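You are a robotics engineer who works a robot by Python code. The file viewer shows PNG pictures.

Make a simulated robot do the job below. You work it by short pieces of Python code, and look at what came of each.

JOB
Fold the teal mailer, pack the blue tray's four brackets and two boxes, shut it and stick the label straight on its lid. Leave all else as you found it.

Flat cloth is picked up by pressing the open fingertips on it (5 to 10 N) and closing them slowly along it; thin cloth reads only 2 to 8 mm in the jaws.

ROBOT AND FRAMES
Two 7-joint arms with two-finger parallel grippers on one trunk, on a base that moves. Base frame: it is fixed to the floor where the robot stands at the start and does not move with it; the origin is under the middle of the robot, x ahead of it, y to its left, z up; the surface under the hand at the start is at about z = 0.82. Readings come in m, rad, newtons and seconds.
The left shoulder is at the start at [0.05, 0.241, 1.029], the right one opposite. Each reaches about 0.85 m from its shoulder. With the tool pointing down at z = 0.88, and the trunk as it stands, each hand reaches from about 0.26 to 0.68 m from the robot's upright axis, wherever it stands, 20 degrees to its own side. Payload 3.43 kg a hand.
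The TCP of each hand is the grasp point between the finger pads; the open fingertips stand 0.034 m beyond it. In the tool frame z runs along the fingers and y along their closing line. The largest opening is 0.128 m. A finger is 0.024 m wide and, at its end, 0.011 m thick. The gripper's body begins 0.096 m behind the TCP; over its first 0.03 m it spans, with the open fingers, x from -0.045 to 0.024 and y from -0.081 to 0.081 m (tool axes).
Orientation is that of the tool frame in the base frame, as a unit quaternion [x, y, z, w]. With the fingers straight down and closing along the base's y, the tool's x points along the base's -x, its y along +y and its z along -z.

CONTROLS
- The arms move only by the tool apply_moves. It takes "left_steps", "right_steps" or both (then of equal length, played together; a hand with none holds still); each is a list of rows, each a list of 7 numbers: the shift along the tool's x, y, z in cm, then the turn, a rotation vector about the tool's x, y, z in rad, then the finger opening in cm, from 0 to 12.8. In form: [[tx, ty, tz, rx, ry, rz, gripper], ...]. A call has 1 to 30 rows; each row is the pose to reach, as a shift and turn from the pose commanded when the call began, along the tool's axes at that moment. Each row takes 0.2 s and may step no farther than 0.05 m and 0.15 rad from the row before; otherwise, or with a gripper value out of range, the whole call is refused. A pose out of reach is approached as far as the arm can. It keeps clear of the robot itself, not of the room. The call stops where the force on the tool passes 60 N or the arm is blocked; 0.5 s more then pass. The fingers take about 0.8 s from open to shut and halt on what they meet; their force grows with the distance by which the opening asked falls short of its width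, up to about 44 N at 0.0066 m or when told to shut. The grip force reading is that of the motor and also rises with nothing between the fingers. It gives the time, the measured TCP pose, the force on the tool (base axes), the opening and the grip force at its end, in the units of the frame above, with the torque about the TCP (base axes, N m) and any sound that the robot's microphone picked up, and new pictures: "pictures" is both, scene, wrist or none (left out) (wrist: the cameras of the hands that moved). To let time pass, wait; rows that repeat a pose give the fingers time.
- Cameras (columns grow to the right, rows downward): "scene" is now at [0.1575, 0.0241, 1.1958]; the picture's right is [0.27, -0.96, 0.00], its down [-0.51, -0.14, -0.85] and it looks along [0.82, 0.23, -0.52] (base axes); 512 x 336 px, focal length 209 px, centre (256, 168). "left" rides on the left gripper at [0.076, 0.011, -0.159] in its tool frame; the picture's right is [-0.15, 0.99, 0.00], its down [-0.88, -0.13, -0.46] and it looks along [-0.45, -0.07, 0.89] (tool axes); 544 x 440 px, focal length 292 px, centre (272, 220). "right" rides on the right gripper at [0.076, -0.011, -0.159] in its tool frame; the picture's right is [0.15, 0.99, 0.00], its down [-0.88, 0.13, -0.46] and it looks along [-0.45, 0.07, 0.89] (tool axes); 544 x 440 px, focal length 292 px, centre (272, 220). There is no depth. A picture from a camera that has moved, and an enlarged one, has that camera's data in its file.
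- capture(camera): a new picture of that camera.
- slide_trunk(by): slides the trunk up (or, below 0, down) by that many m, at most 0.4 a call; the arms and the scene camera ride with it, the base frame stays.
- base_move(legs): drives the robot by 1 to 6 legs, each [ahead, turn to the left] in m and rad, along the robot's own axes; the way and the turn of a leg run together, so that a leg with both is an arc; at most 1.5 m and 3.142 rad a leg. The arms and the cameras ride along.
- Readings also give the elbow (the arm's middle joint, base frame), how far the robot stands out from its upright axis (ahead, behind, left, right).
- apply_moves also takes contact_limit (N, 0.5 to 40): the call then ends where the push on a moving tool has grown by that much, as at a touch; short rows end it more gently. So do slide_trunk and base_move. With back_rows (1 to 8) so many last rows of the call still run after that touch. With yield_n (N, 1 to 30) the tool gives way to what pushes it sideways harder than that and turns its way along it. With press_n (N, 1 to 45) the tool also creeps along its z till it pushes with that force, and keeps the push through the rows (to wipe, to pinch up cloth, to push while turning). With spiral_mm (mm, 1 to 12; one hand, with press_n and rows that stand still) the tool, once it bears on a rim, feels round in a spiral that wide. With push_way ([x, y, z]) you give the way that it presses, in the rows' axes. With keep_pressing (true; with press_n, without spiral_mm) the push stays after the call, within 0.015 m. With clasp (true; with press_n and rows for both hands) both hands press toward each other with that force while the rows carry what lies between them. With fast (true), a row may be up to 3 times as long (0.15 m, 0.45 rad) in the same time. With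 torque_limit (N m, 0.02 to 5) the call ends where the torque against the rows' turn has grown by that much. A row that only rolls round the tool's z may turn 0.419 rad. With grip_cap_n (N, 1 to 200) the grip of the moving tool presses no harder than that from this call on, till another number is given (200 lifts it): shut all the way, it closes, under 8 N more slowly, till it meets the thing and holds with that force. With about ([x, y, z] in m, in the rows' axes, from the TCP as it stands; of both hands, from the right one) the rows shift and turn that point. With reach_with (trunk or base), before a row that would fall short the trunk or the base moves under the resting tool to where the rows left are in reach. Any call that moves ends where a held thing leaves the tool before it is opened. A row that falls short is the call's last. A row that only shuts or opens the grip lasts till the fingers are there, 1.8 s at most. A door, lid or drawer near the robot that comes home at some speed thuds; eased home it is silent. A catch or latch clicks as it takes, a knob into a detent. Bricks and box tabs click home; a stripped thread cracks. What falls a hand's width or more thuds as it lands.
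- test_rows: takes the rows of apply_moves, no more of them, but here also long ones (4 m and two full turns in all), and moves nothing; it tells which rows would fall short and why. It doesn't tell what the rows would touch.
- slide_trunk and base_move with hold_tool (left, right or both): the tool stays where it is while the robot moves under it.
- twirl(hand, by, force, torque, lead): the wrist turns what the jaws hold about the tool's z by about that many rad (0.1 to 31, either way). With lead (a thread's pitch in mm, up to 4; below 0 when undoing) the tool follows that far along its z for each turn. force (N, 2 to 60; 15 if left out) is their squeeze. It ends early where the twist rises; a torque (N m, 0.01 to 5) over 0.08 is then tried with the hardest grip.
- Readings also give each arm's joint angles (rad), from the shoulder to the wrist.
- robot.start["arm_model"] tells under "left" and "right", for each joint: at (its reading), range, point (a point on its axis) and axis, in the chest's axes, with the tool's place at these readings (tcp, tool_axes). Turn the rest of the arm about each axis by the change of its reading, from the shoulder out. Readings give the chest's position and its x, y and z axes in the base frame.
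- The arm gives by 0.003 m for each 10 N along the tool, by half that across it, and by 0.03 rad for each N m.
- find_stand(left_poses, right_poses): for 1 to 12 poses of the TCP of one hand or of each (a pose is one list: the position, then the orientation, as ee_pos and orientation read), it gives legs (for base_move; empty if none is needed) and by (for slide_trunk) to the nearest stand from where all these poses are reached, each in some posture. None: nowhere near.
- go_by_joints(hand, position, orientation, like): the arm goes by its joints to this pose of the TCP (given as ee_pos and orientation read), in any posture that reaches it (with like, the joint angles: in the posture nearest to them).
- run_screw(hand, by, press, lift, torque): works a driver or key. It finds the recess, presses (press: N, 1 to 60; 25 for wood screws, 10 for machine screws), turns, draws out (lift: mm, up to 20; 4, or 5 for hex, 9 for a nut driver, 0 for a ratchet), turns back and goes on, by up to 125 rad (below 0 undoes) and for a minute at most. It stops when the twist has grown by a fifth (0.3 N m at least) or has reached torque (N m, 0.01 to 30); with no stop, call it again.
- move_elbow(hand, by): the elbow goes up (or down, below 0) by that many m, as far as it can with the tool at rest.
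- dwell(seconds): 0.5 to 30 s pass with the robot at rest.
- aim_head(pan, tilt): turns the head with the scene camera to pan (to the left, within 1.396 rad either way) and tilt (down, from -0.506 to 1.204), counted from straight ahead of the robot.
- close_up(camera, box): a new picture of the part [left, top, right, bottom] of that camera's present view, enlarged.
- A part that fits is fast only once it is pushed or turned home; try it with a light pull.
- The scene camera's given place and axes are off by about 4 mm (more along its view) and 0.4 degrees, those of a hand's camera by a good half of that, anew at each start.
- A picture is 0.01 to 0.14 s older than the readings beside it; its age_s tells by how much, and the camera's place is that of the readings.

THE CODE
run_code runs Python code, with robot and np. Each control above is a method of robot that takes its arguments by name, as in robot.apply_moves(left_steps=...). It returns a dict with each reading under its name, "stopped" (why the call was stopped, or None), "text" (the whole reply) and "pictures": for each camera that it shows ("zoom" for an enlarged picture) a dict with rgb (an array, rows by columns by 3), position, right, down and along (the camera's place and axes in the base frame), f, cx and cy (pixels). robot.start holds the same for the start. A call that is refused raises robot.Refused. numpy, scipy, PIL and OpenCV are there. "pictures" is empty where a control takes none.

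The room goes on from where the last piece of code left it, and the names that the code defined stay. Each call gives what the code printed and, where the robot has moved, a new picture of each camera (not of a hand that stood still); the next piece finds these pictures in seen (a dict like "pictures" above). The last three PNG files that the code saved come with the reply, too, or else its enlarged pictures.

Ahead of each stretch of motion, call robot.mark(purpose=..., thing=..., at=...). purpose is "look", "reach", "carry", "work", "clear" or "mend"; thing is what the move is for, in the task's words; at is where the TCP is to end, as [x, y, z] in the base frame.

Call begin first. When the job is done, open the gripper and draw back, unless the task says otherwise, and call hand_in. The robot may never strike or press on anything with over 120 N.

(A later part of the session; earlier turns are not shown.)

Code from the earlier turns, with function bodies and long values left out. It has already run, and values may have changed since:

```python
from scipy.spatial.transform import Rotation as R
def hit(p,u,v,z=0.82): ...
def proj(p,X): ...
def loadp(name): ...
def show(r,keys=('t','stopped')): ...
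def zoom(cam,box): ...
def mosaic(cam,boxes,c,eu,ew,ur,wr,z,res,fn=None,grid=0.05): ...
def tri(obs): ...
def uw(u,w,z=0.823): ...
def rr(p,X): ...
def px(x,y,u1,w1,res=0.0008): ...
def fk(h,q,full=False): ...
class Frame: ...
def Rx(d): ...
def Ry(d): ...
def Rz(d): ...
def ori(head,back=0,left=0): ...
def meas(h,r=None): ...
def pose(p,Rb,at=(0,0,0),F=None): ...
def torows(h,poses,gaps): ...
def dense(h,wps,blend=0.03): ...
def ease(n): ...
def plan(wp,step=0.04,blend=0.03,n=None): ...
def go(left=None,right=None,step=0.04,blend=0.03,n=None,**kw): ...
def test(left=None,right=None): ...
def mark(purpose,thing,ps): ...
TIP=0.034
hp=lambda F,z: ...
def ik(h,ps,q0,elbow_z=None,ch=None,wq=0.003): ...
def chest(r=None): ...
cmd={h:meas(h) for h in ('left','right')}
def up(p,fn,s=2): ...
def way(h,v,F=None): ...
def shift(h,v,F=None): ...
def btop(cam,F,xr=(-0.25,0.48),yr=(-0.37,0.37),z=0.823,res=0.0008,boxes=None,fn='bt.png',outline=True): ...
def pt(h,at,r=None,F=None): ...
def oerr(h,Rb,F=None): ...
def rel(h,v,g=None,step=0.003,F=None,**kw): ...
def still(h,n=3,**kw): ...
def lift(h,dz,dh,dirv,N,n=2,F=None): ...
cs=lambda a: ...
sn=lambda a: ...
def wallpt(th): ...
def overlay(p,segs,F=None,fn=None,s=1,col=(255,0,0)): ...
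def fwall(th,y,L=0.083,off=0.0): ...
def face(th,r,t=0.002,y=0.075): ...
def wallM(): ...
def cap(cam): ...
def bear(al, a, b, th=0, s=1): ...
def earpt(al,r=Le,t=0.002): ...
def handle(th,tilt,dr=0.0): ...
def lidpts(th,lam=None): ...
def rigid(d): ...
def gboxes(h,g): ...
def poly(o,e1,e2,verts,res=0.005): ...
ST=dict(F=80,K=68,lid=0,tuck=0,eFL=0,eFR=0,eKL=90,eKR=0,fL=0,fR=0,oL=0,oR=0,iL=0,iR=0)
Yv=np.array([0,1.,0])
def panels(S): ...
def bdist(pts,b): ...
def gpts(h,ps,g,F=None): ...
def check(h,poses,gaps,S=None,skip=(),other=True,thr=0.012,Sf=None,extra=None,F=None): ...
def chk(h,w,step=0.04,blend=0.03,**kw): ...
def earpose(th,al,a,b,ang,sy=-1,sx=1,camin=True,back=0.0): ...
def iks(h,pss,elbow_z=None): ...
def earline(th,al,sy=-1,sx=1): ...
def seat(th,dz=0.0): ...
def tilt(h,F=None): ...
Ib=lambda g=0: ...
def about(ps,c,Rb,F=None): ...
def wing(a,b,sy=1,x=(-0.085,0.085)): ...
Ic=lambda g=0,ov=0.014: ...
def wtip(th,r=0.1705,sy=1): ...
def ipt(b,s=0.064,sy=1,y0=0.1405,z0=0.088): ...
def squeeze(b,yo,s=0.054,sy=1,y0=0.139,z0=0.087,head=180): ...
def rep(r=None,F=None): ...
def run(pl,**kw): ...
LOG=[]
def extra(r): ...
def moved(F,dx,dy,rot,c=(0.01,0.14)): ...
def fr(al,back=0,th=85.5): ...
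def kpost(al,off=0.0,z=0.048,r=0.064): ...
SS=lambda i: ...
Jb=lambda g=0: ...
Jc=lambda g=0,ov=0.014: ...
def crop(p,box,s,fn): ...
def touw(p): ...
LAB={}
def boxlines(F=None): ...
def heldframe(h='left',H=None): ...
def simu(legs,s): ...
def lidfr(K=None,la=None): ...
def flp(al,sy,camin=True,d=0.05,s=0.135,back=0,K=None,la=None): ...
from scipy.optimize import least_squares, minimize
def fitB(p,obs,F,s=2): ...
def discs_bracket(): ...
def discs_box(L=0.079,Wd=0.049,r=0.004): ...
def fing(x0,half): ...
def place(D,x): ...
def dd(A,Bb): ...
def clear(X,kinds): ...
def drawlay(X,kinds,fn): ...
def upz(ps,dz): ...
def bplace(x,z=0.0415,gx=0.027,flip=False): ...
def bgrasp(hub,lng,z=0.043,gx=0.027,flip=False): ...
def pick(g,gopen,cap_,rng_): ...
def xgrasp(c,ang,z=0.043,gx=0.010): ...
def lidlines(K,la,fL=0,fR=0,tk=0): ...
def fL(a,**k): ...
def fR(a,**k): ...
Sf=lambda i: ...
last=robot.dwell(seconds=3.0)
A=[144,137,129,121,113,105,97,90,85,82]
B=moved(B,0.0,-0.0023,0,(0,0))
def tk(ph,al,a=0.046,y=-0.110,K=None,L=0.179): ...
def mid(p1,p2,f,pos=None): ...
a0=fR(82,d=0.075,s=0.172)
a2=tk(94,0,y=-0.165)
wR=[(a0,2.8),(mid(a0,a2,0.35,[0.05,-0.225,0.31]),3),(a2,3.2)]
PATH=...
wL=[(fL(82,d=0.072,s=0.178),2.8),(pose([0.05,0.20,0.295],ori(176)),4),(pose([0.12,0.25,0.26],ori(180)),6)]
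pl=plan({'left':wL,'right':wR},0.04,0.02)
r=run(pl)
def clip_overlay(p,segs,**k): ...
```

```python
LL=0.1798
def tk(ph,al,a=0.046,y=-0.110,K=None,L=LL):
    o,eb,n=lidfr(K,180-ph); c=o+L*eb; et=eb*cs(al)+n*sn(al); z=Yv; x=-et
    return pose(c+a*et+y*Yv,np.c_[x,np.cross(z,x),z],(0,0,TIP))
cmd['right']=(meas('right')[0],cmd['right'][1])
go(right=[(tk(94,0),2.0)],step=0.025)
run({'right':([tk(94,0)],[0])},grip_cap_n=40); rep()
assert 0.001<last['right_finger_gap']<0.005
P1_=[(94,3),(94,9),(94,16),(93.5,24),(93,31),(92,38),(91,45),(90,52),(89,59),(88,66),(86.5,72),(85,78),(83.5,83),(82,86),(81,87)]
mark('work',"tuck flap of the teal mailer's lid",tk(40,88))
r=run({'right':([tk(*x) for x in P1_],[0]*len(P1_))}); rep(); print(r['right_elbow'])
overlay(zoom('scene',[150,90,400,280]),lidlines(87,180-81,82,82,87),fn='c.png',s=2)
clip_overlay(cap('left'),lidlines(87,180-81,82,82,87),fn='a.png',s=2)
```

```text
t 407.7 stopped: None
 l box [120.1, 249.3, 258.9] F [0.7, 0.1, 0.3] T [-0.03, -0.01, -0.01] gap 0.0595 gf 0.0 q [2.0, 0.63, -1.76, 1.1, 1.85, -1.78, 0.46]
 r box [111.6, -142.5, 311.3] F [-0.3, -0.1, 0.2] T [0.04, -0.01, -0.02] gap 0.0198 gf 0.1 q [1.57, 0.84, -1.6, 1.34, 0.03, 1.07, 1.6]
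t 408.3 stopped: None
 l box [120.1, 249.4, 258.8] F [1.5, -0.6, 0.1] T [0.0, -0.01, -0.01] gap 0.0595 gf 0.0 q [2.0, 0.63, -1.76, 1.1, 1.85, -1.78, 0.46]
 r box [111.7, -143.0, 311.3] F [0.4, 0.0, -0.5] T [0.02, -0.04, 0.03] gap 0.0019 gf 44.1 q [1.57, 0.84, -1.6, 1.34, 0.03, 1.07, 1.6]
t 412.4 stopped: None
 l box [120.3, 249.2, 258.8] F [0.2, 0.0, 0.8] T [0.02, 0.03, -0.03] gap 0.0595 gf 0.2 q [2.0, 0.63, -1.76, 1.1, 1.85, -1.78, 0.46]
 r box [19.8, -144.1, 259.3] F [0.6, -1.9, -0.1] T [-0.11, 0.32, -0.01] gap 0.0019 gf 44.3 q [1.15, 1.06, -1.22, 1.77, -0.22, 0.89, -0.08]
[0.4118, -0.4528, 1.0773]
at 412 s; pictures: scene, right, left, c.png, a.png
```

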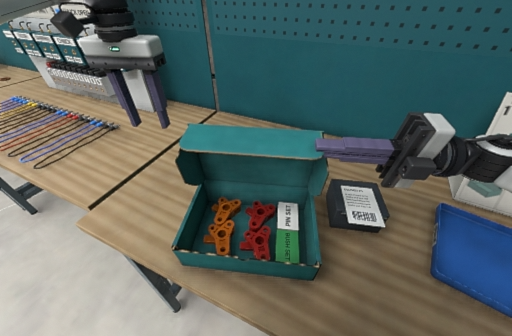

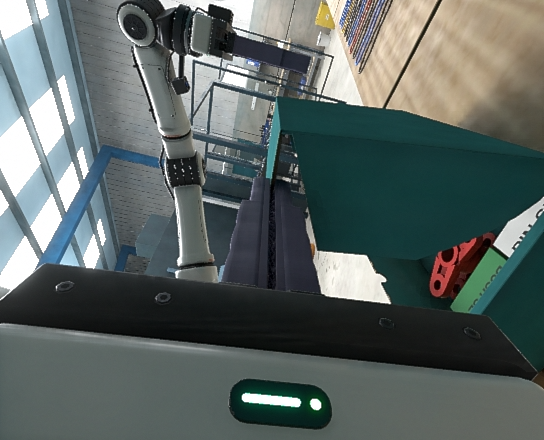

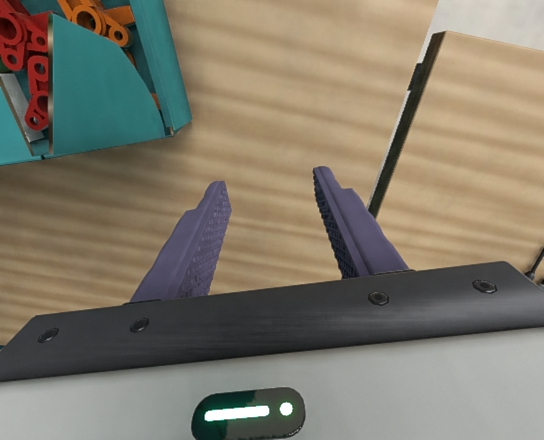

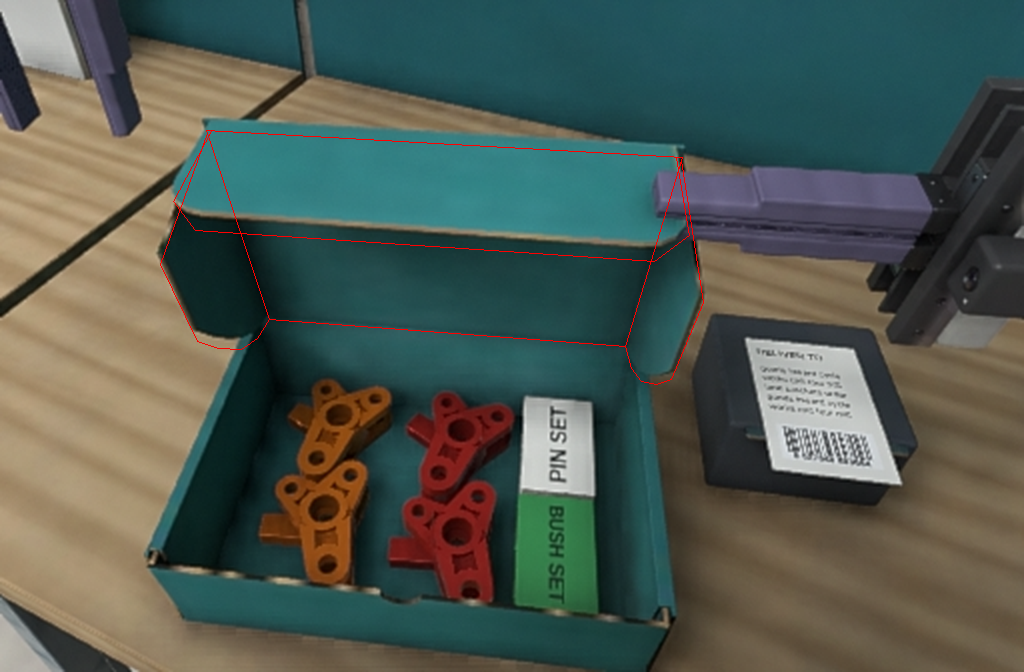

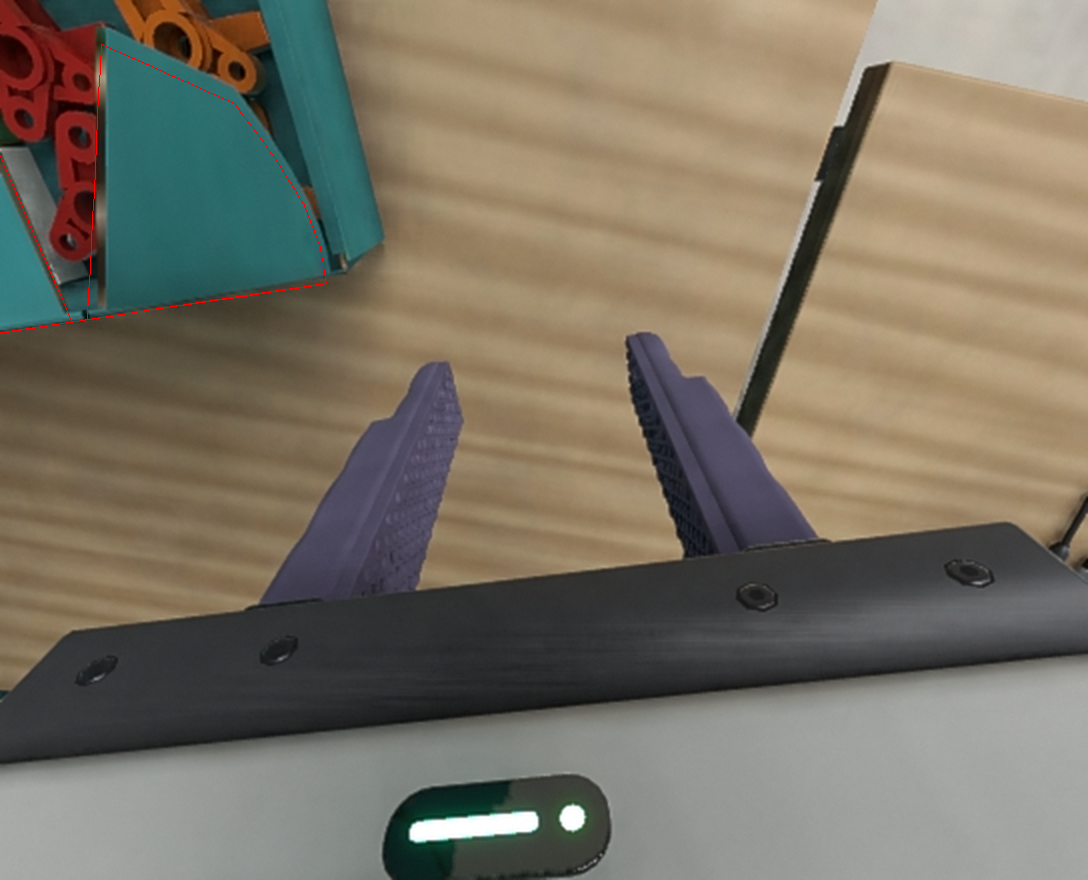

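```python
LC=[(LAB[k]+LAB[k+'2'])/2 for k in ('bl','br','tr','tl')]
LABP=np.array([LC[0]*(1-a)*(1-b)+LC[1]*a*(1-b)+LC[2]*a*b+LC[3]*(1-a)*b for a in np.linspace(0,1,10) for b in np.linspace(0,1,14)])
d0,d1,d2=uw(0.7018,0.15,0.82),uw(0.7324,0.0364,0.82),uw(0.8041,0.1792,0.82)
DISP=np.array([d0+a*(d1-d0)+b*(d2-d0)+np.array([0,0,z]) for a in np.linspace(0,1,14) for b in np.linspace(0,1,14) for z in (0.02,0.04,0.06,0.078)])
EX=lambda:{'label':np.array([B.inv(x) for x in LABP]),'disp':np.array([B.inv(x) for x in DISP])}
print([B.inv(x).round(3) for x in LC])
P2_=[(p_,88) for p_ in np.linspace(79,40,16)]
check('right',[tk(*x) for x in P2_],[0.3]*len(P2_),Sf=lambda i:dict(ST,lid=180-P2_[i][0]-87,tuck=P2_[i][1]),skip=('tuck',),thr=0.04,extra=EX())
r=run({'right':([tk(*x) for x in P2_],[0]*len(P2_))},contact_limit=7); rep(); print(r['right_elbow'])
overlay(zoom('scene',[150,130,400,300]),lidlines(87,180-40,88,88,88),fn='c.png',s=2)
up(cap('left'),'a.png',2)
```

```text
[array([ 0.008, -0.217,  0.077]), array([ 0.004, -0.293,  0.078]), array([ 0.116, -0.297,  0.081]), array([ 0.12 , -0.221,  0.08 ])]
right 16 rows; near: {'lid/f+': (0.0341, 15), 'lid/f-': (0.0342, 0), 'lid/F+': (0.0365, 15), 'lid/F-': (0.0366, 0), 'fR/f+': (0.0057, 15), 'fR/f-': (0.0185, 0), 'fR/F+': (0.0078, 0), 'fR/F-': (0.0207, 15), 'label/body': (0.0353, 15)}
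t 416.2 stopped: stopped in row 10 (right hand): the force on the tool changed by as much as was asked; the commanded pose now lies on the row's line, as far along as the tool got
 l box [120.0, 249.5, 258.8] F [0.3, -0.8, -0.6] T [-0.02, -0.01, 0.01] gap 0.0595 gf 0.2 q [2.0, 0.63, -1.76, 1.1, 1.85, -1.78, 0.46]
 r box [-38.1, -141.4, 221.3] F [-0.1, -0.1, 1.0] T [0.06, 0.14, -0.32] gap 0.0019 gf 44.2 q [0.89, 1.18, -1.1, 1.98, -0.23, 0.8, -0.61]
[0.3636, -0.4661, 1.0609]
at 416 s; pictures: scene, right, c.png, a.png
```

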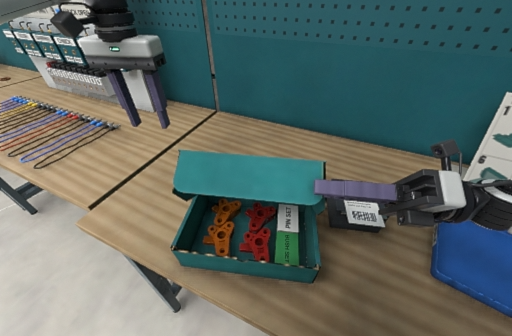

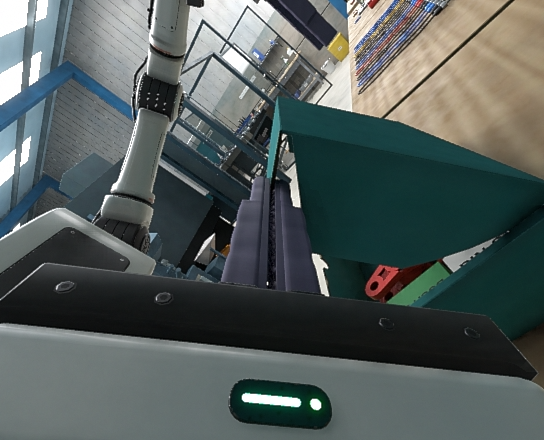

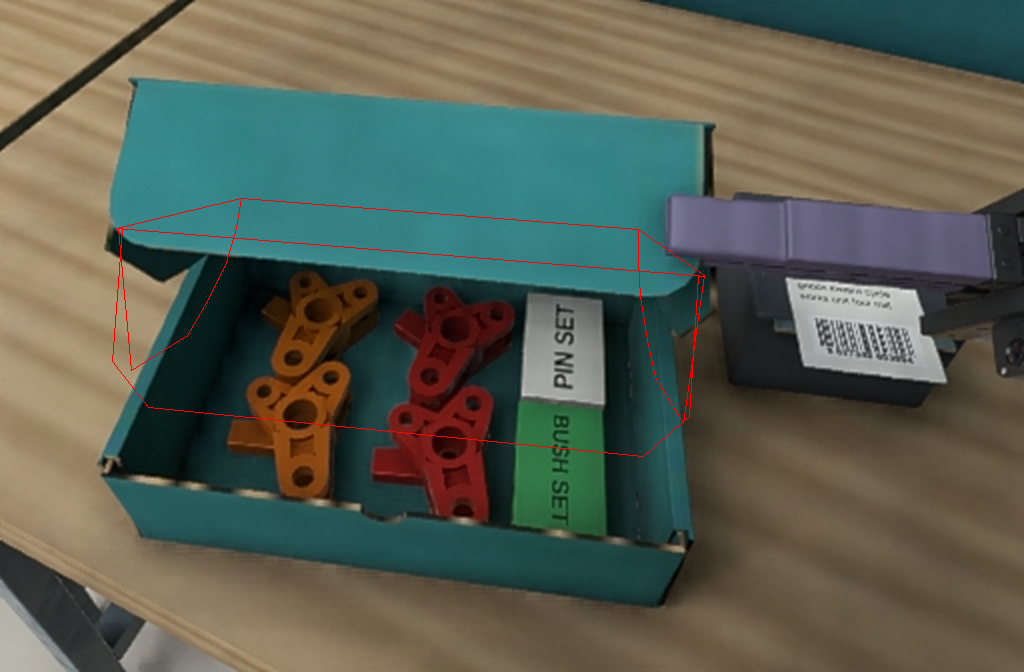

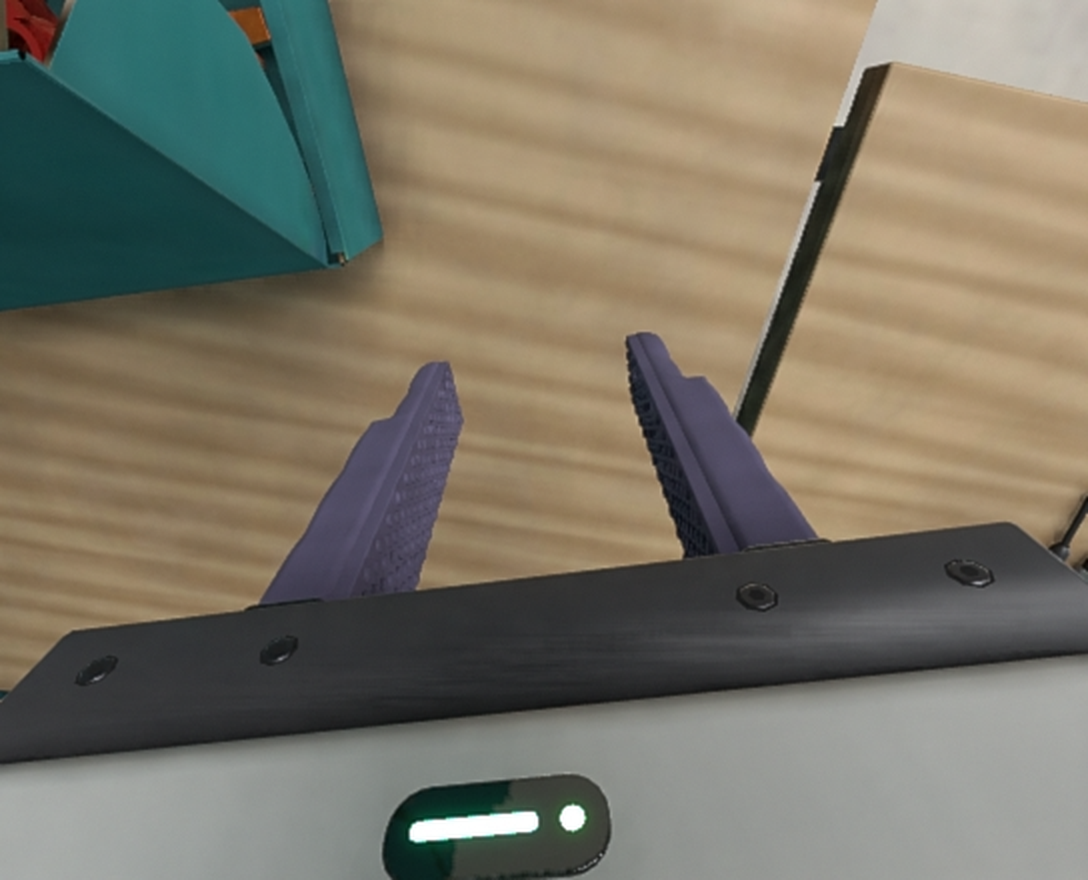

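```python
up(zoom('right',[430,150,544,290]),'a.png',2)
up(zoom('left',[110,20,210,145]),'b.png',2)
up(zoom('scene',[295,185,345,230]),'c.png',2)
```

```text
at 416 s; pictures: a.png, b.png, c.png
```

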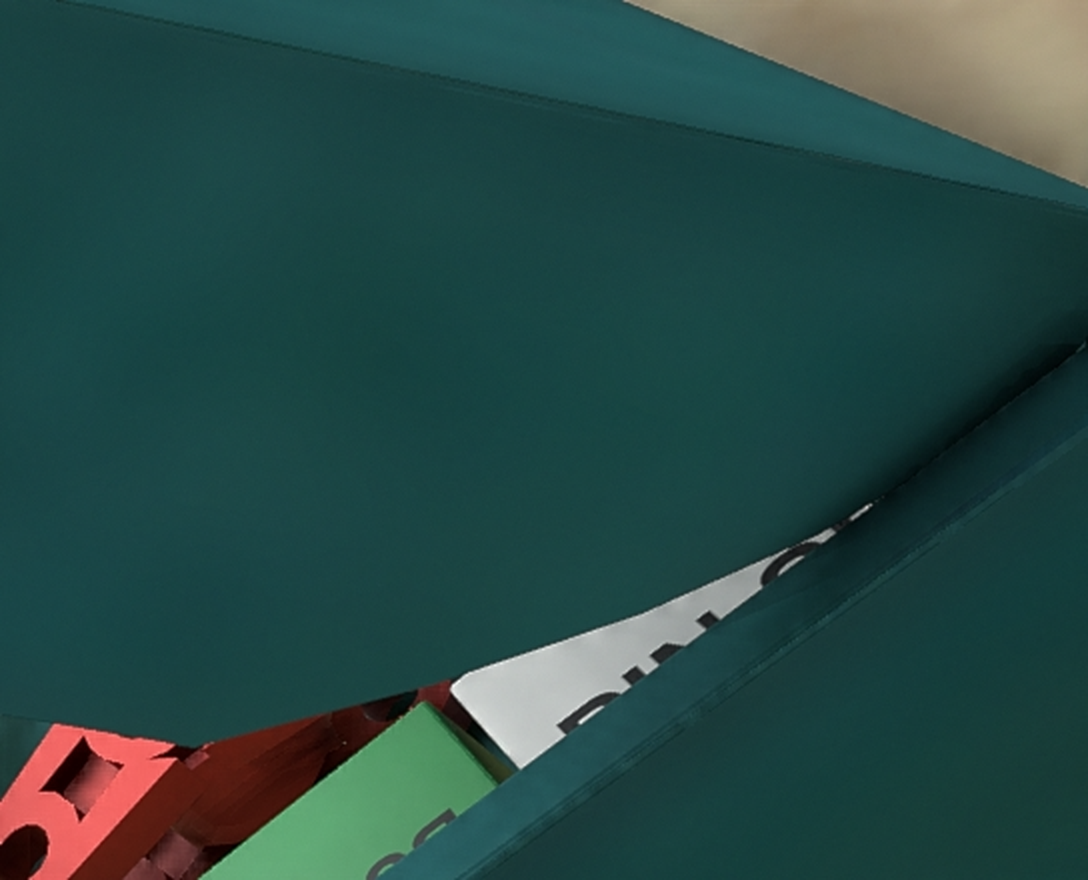

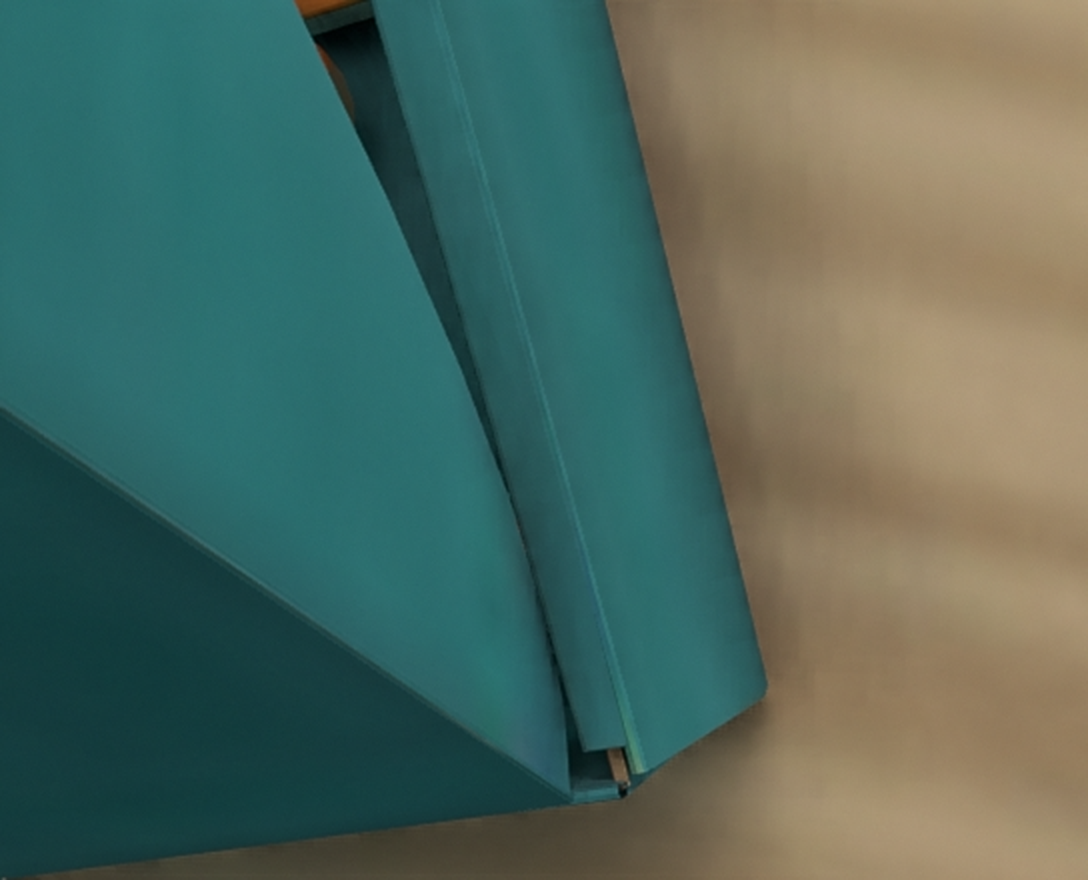

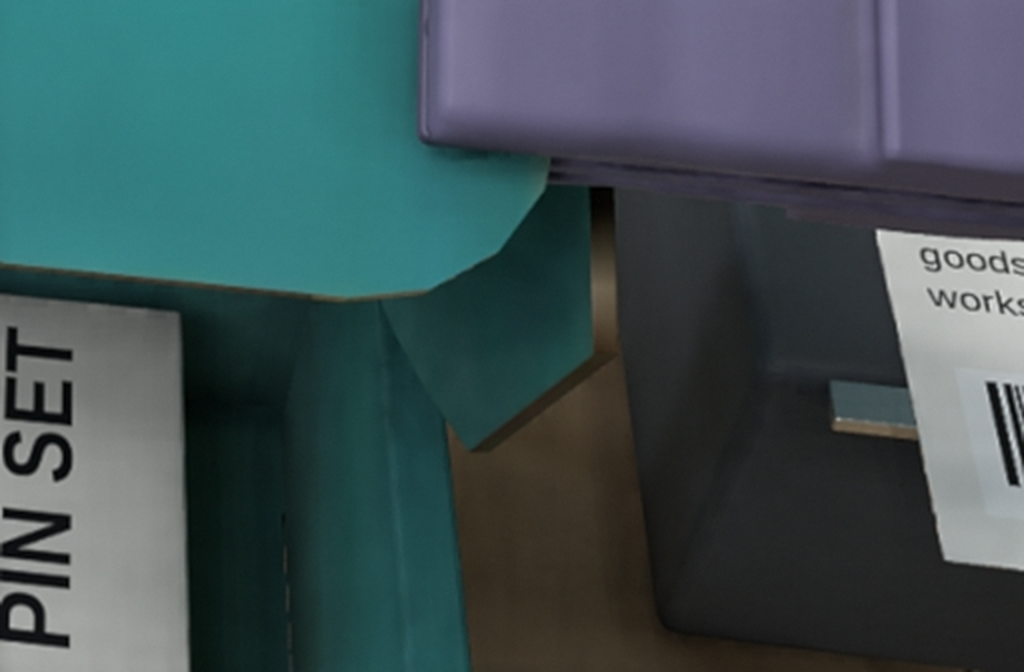

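```python
print(LOG[-1].split('\n')[-1])
c0=cmd['right']; hinge=lidfr(87)[0]
def swing(ps,deg): return about(ps,hinge,Ry(-deg))
ps=[swing(c0,a) for a in (1.5,3,4.5,6,7.5)]
r=run({'right':(ps,[0]*len(ps))},contact_limit=6); rep()
up(zoom('right',[400,130,544,300]),'a.png',2)
up(zoom('left',[100,0,210,145]),'b.png',2)
up(zoom('scene',[160,150,345,290]),'c.png',2)
```

```text
stopped in row 10 (right hand): the force on the tool changed by as much as was asked; the commanded pose now lies on the row's line, as far along as the tool got
t 417.3 stopped: stopped in row 3 (right hand): the force on the tool changed by as much as was asked; the commanded pose now lies on the row's line, as far along as the tool got
 l box [120.0, 249.4, 258.9] F [-0.2, 0.1, 1.3] T [-0.04, -0.0, 0.0] gap 0.0595 gf 0.2 q [2.0, 0.63, -1.76, 1.1, 1.85, -1.78, 0.46]
 r box [-38.3, -141.6, 219.4] F [0.8, -0.7, 1.6] T [-0.02, 0.09, -0.09] gap 0.0019 gf 44.3 q [0.88, 1.18, -1.1, 1.99, -0.23, 0.79, -0.62]
at 417 s; pictures: scene, a.png, b.png, c.png
```

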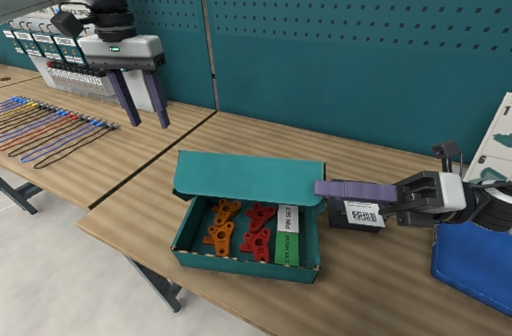

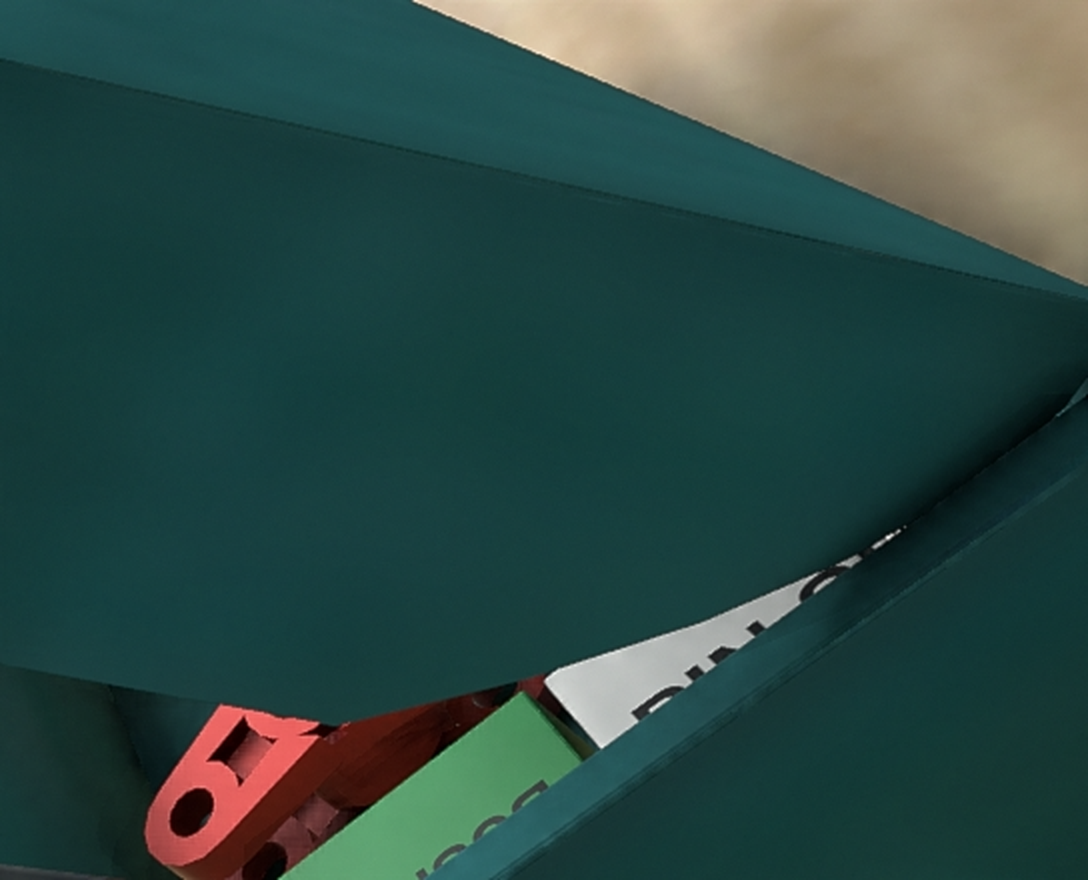

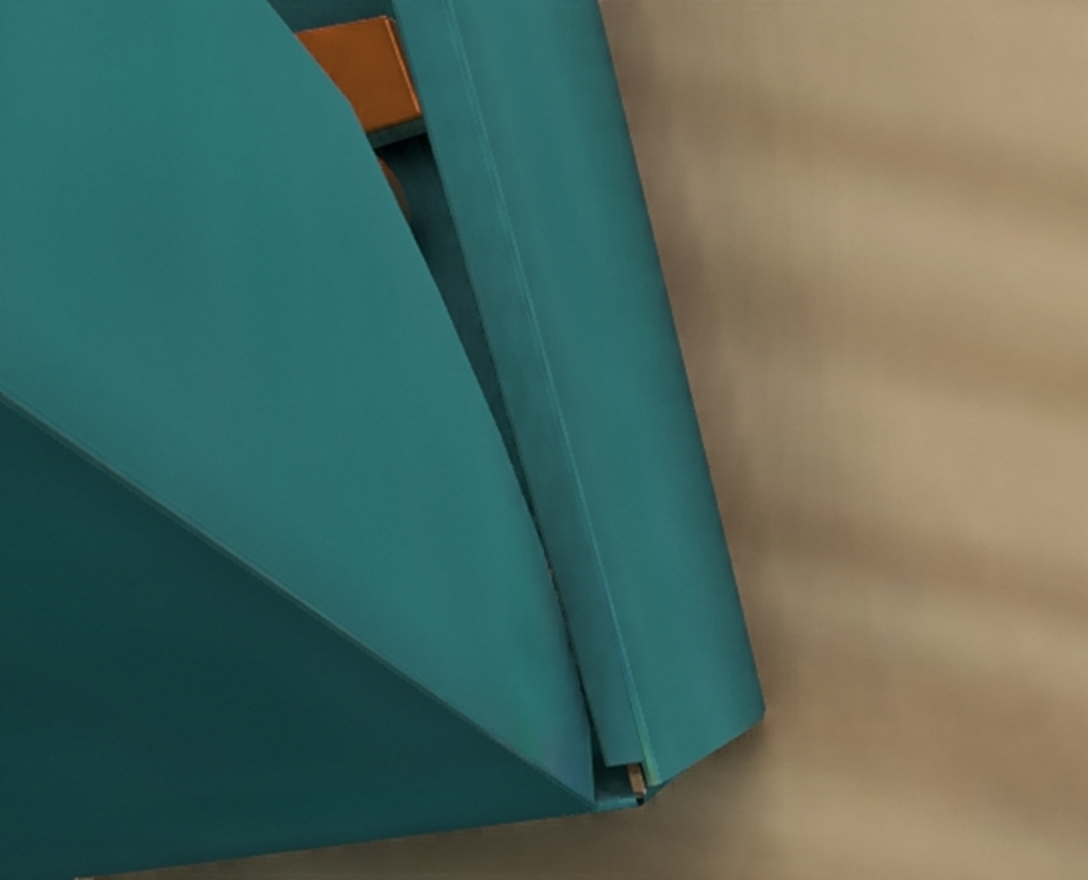

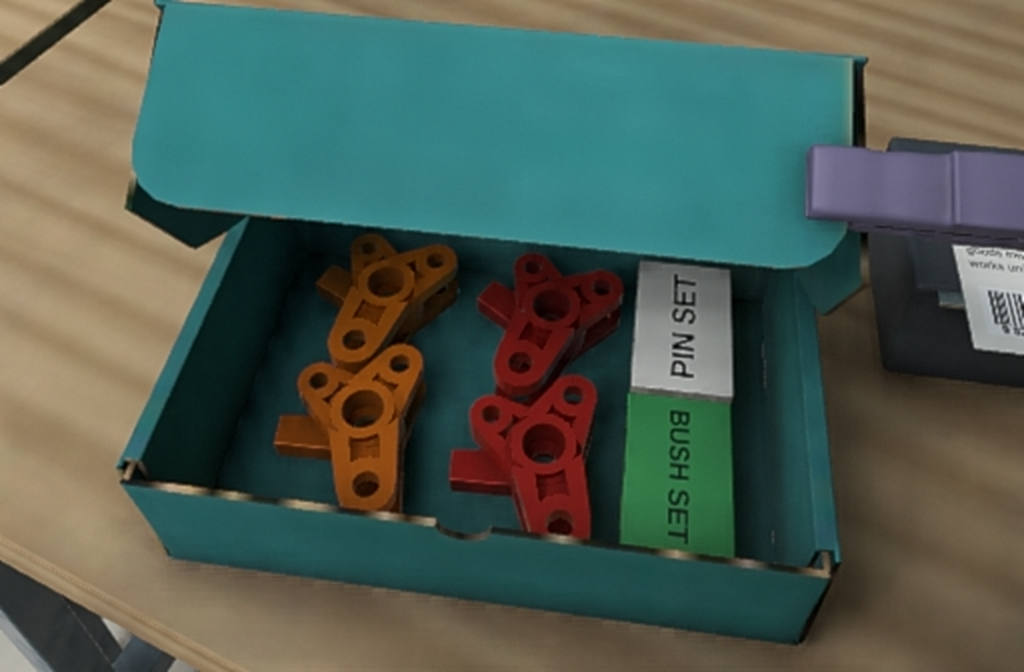

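```python
Za=zoom('scene',[150,90,400,280]); Zb=zoom('scene',[160,150,345,290]); Zc=zoom('scene',[160,140,250,210]); Zd=zoom('scene',[270,150,350,225])
up(Zc,'a.png',2); up(Zd,'b.png',2)
def model(x,K=87):
    dx,dy,rot,ph,aL,aR=x; F=moved(B,dx,dy,rot,(0,0)); o,eb,n=lidfr(K,180-ph); P={}
    for sd,sy,al in (('L',1,aL),('R',-1,aR)):
        ea=sy*Yv*cs(al)+n*sn(al); h=o+sy*0.1315*Yv
        P['lid'+sd]=F.p(o+sy*0.133*Yv+0.180*eb); P['f1'+sd]=F.p(h+0.074*ea+0.147*eb); P['f2'+sd]=F.p(h+0.074*ea+0.077*eb)
        P['bot'+sd]=F.p([-0.093,sy*0.1415,0]); P['rim'+sd]=F.p([-0.092,sy*0.146,0.087])
    return P,F
def fit(p,obs,x0):
    f=lambda x:np.concatenate([proj(p,model(x)[0][k])*2-np.array(v) for k,v in obs.items()])
    r=least_squares(f,x0,x_scale=[.001,.001,.3,1,1,1]); print(r.x.round(4),f(r.x).round(1)); return r.x
fit(Za,dict(lidL=(204,120),lidR=(684,146),f1L=(160,252),f1R=(702,290),botL=(183,619),rimL=(146,555),rimR=(677,611)),[0,0,0,81,82,82])
xb=fit(Zb,dict(lidL=(156,2),lidR=(868,58),f1L=(127,205),f1R=(865,283),f2L=(196,245),f2R=(822,314),botL=(170,556),botR=(803,641),rimL=(118,467),rimR=(840,562)),[0,0,0,57,82,82])
```

```text
[-1.00000e-03  2.00000e-03 -3.11400e-01  8.35346e+01  8.26392e+01
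  8.17442e+01] [ 0.2 -0.8 -0.9  0.9  0.2 -0.9  0.   0.9  3.2  4.3 -2.9 -3.5  0.6 -0.7]
[-4.90000e-03  1.10000e-03 -1.37970e+00  6.27843e+01  8.38138e+01
  8.41516e+01] [ 0.8 -2.   1.  -0.1  0.7  1.8 -0.8 -0.3 -1.7  1.9  0.9 -0.2  5.2  4.4
 -9.8  5.1 -1.6 -4.   4.6 -4.8]
at 417 s; pictures: a.png, b.png
```

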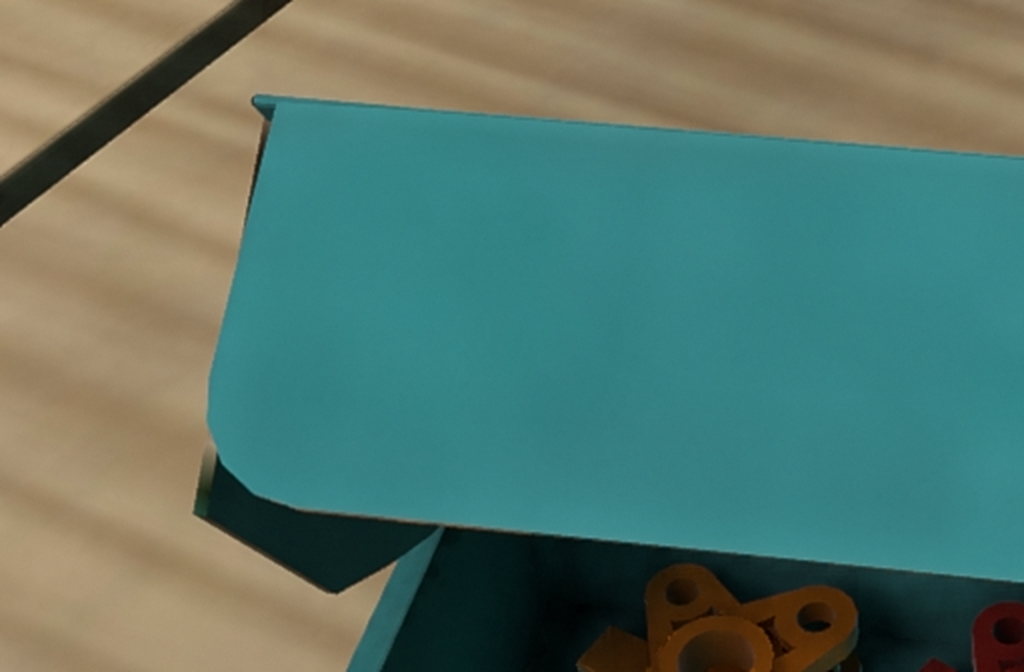

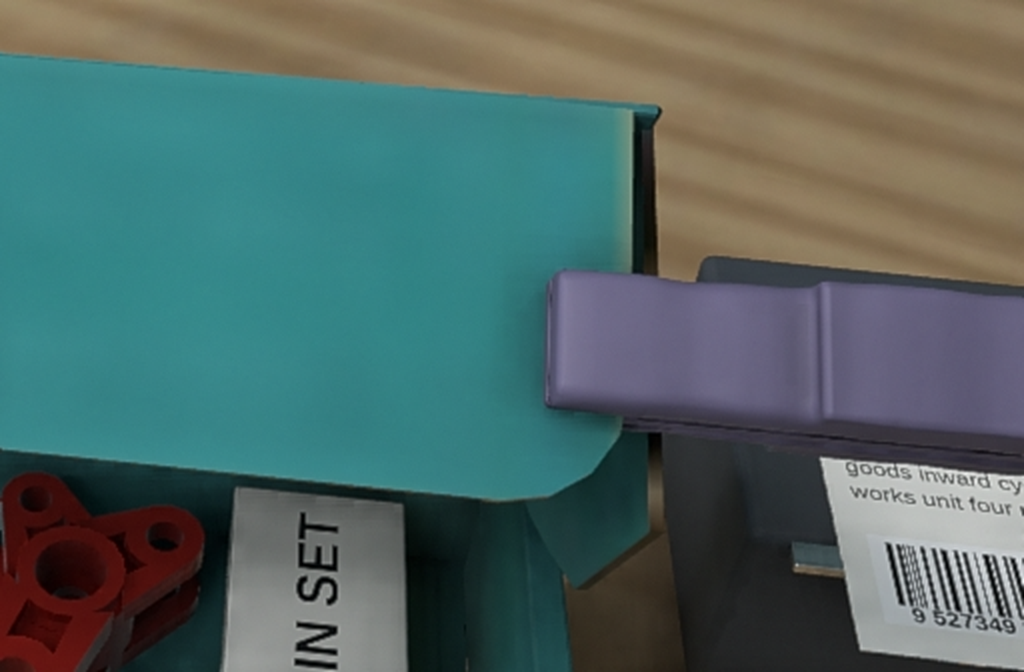

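```python
B=moved(B,-0.0039,-0.0009,-1.07,(0,0))
def lidst(ph,**k): return dict(ST,lid=180-ph-ST['K'],**k)
def caliper(ph,g=6.0,al=92,s=0.115,zt=(0,-0.62,-0.785),sy=1,off=0.0,lo=0.0):
    o,eb,n=lidfr(None,180-ph); z=np.array(zt,float); z/=np.linalg.norm(z)
    x=eb-(eb@z)*z; x/=np.linalg.norm(x); y=np.cross(z,x); Rb=np.c_[x,y,z]
    si=1 if y@(-n)>0 else -1      # finger on the lid's outer side
    cor=lambda sg:np.array([[a,sg*(g/200+b),TIP] for a in (-0.0112,0.0112) for b in (0.0008,0.0102)])@Rb.T
    ea=sy*Yv*cs(al)+n*sn(al); mf=sy*Yv*sn(al)-n*cs(al); h=o+sy*0.1315*Yv
    ci=cor(si); co=cor(-si); pi_=ci[np.argmin(ci@(-n))]; po=co[np.argmin(co@mf)]
    A=np.array([-n,mf,eb]); b=np.array([(-n)@(o-pi_)+0.002+lo,mf@(h-po)+0.0015+off,eb@(o-po)+s])
    p=np.linalg.solve(A,b)
    caliper.info=dict(lid_Y=round((p+pi_)[1],3),lid_s=round((p+pi_-o)@eb,3),flap_d=round((p+po-h)@ea,3),flap_z=round((p+po)[2],3))
    return pose(p-z*0,Rb)
for ph in (63,52,44,38):
    c=caliper(ph); print(ph,caliper.info,B.inv(c[0]).round(3),(B.R.T@c[1])[:,0].round(2))
    check('left',[c],[6.0],S=lidst(ph,fL=92,fR=88,tuck=86),thr=0.03)
iks('left',[caliper(ph) for ph in (63,52,44,38)])
```

```text
63 {'lid_Y': np.float64(0.101), 'lid_s': np.float64(0.115), 'flap_d': np.float64(0.051), 'flap_z': np.float64(0.165)} [0.029 0.144 0.198] [-0.64 -0.61  0.48]
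left 1 rows; near: {'lid/f-': (0.0028, 0), 'lid/F-': (0.014, 0), 'fL/f+': (0.0016, 0), 'fL/f-': (0.0161, 0), 'fL/F+': (0.0218, 0), 'fL/F-': (0.0161, 0)}
52 {'lid_Y': np.float64(0.094), 'lid_s': np.float64(0.115), 'flap_d': np.float64(0.047), 'flap_z': np.float64(0.148)} [0.016 0.139 0.185] [-0.78 -0.49  0.39]
left 1 rows; near: {'lid/f-': (0.0032, 0), 'lid/F-': (0.0177, 0), 'fL/f+': (0.0017, 0), 'fL/f-': (0.0238, 0), 'fL/F+': (0.0217, 0), 'fL/F-': (0.0238, 0)}
44 {'lid_Y': np.float64(0.09), 'lid_s': np.float64(0.115), 'flap_d': np.float64(0.044), 'flap_z': np.float64(0.134)} [0.008 0.136 0.174] [-0.86 -0.4   0.32]
left 1 rows; near: {'lid/f-': (0.0028, 0), 'lid/F-': (0.0205, 0), 'fL/f+': (0.0022, 0), 'fL/f-': (0.0283, 0), 'fL/F+': (0.0216, 0), 'fL/F-': (0.0283, 0)}
38 {'lid_Y': np.float64(0.088), 'lid_s': np.float64(0.115), 'flap_d': np.float64(0.042), 'flap_z': np.float64(0.124)} [0.003 0.135 0.165] [-0.9  -0.34  0.27]
left 1 rows; near: {'lid/f+': (0.029, 0), 'lid/f-': (0.0041, 0), 'lid/F+': (0.0291, 0), 'lid/F-': (0.0225, 0), 'fL/f+': (0.0017, 0), 'fL/F+': (0.0216, 0), 'oL/f+': (0.0261, 0), 'iL/f+': (0.0263, 0)}
   [ 1.88  1.03 -1.79  1.68  2.3  -1.23  1.4 ] 0.0 0.0 [0.22 0.5  0.05]
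   [ 1.85  1.06 -1.77  1.75  2.27 -1.2   1.22] 0.0 0.0 [0.21 0.5  0.04]
   [ 1.82  1.08 -1.77  1.79  2.24 -1.17  1.1 ] 0.0 0.0 [0.21 0.51 0.04]
   [ 1.8   1.1  -1.76  1.82  2.22 -1.15  1.01] 0.0 0.0 [0.21 0.51 0.03]
at 417 s; pictures: none, as the robot has not moved
```

```python
cmd['left']=(meas('left')[0],cmd['left'][1])
c1=caliper(63,off=0.012,lo=0.012); c0_=(c1[0]-c1[1][:,2]*0.04,c1[1])
w=[(c0_,6),(c1,6)]
chk('left',w,S=lidst(62,fL=84,fR=84,tuck=86),thr=0.025)
mark('mend',"side flaps of the teal mailer's lid",caliper(63))
go(left=w,step=0.035,blend=0.02)
clip_overlay(cap('left'),lidlines(87,180-62,84,84,86)+boxlines(),fn='a.png',s=2)
```

```text
left 22 rows; near: {'lid/f-': (0.0159, 21), 'fL/f+': (0.0082, 21), 'fL/f-': (0.022, 21)}
t 420.3 stopped: None
 l box [40.3, 155.4, 204.0] F [0.1, -0.9, -0.2] T [0.01, 0.04, 0.01] gap 0.0595 gf 0.1 q [1.79, 1.03, -1.66, 1.62, 2.26, -1.31, 1.4]
 r box [-31.7, -141.4, 219.4] F [0.1, -0.3, 2.9] T [-0.01, 0.09, -0.1] gap 0.0019 gf 43.7 q [0.88, 1.18, -1.1, 1.98, -0.23, 0.79, -0.63]
at 420 s; pictures: scene, left, a.png
```

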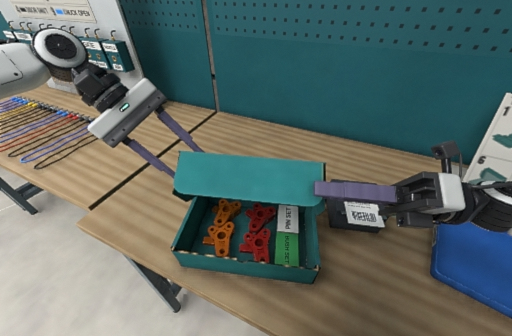

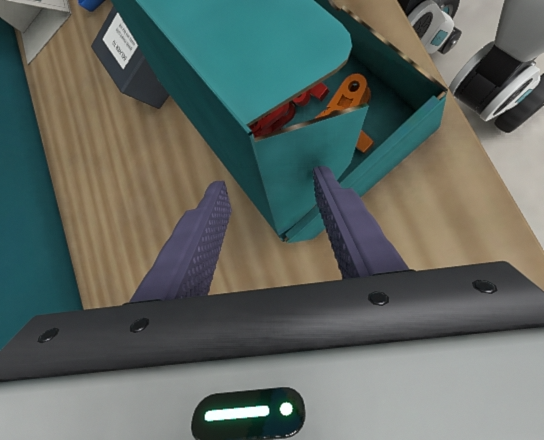

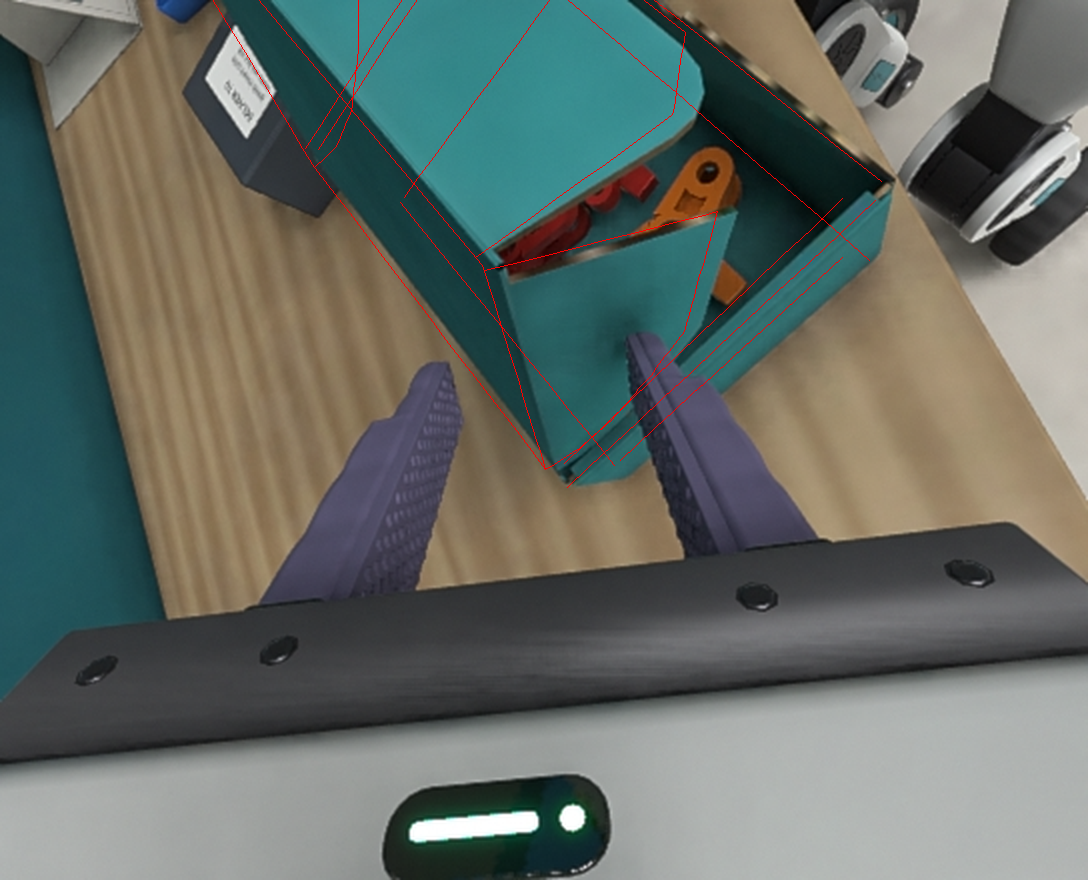

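```python
PH=60.5
cmd['right']=(meas('right')[0],cmd['right'][1]); c0=cmd['right']; hinge=lidfr(87)[0]
run({'right':([swing(c0,-1.2),swing(c0,-2.2),swing(c0,-2.2)],[0]*3),'left':([caliper(62.5,al=93,off=o_,lo=l_) for o_,l_ in ((0.008,0.009),(0.003,0.006),(0,0.005))],[6]*3)}); rep()
D=[-0.5,1.5,3.5,5.5,7.5,9.5,11.5]
r=run({'right':([swing(c0,a) for a in D],[0]*len(D)),'left':([caliper(PH-a,al=93,lo=0.005) for a in D],[6]*len(D))},contact_limit=6); rep()
up(zoom('right',[400,130,544,300]),'a.png',2)
up(zoom('left',[220,80,420,260]),'b.png',2)
up(zoom('scene',[160,150,345,290]),'c.png',2)
```

```text
t 421.9 stopped: None
 l box [33.7, 143.0, 199.2] F [-0.4, 0.5, 0.5] T [0.0, -0.03, -0.05] gap 0.0596 gf 0.1 q [1.78, 1.03, -1.66, 1.68, 2.24, -1.27, 1.44]
 r box [-27.0, -143.1, 223.8] F [-0.3, 1.9, 1.5] T [0.05, 0.04, -0.06] gap 0.0019 gf 43.6 q [0.9, 1.17, -1.1, 1.97, -0.24, 0.8, -0.57]
t 423.2 stopped: stopped in row 3 (right hand): the force on the tool changed by as much as was asked; the commanded pose now lies on the row's line, as far along as the tool got
 l box [30.0, 142.0, 198.7] F [-0.7, 1.0, 0.3] T [0.03, -0.01, -0.02] gap 0.0596 gf 0.3 q [1.8, 1.04, -1.69, 1.69, 2.25, -1.26, 1.36]
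 r box [-31.9, -142.3, 218.4] F [-0.6, -0.2, 2.8] T [-0.0, 0.02, -0.11] gap 0.0019 gf 44.0 q [0.87, 1.18, -1.09, 1.99, -0.23, 0.79, -0.65]
at 423 s; pictures: scene, left, a.png, b.png, c.png
```

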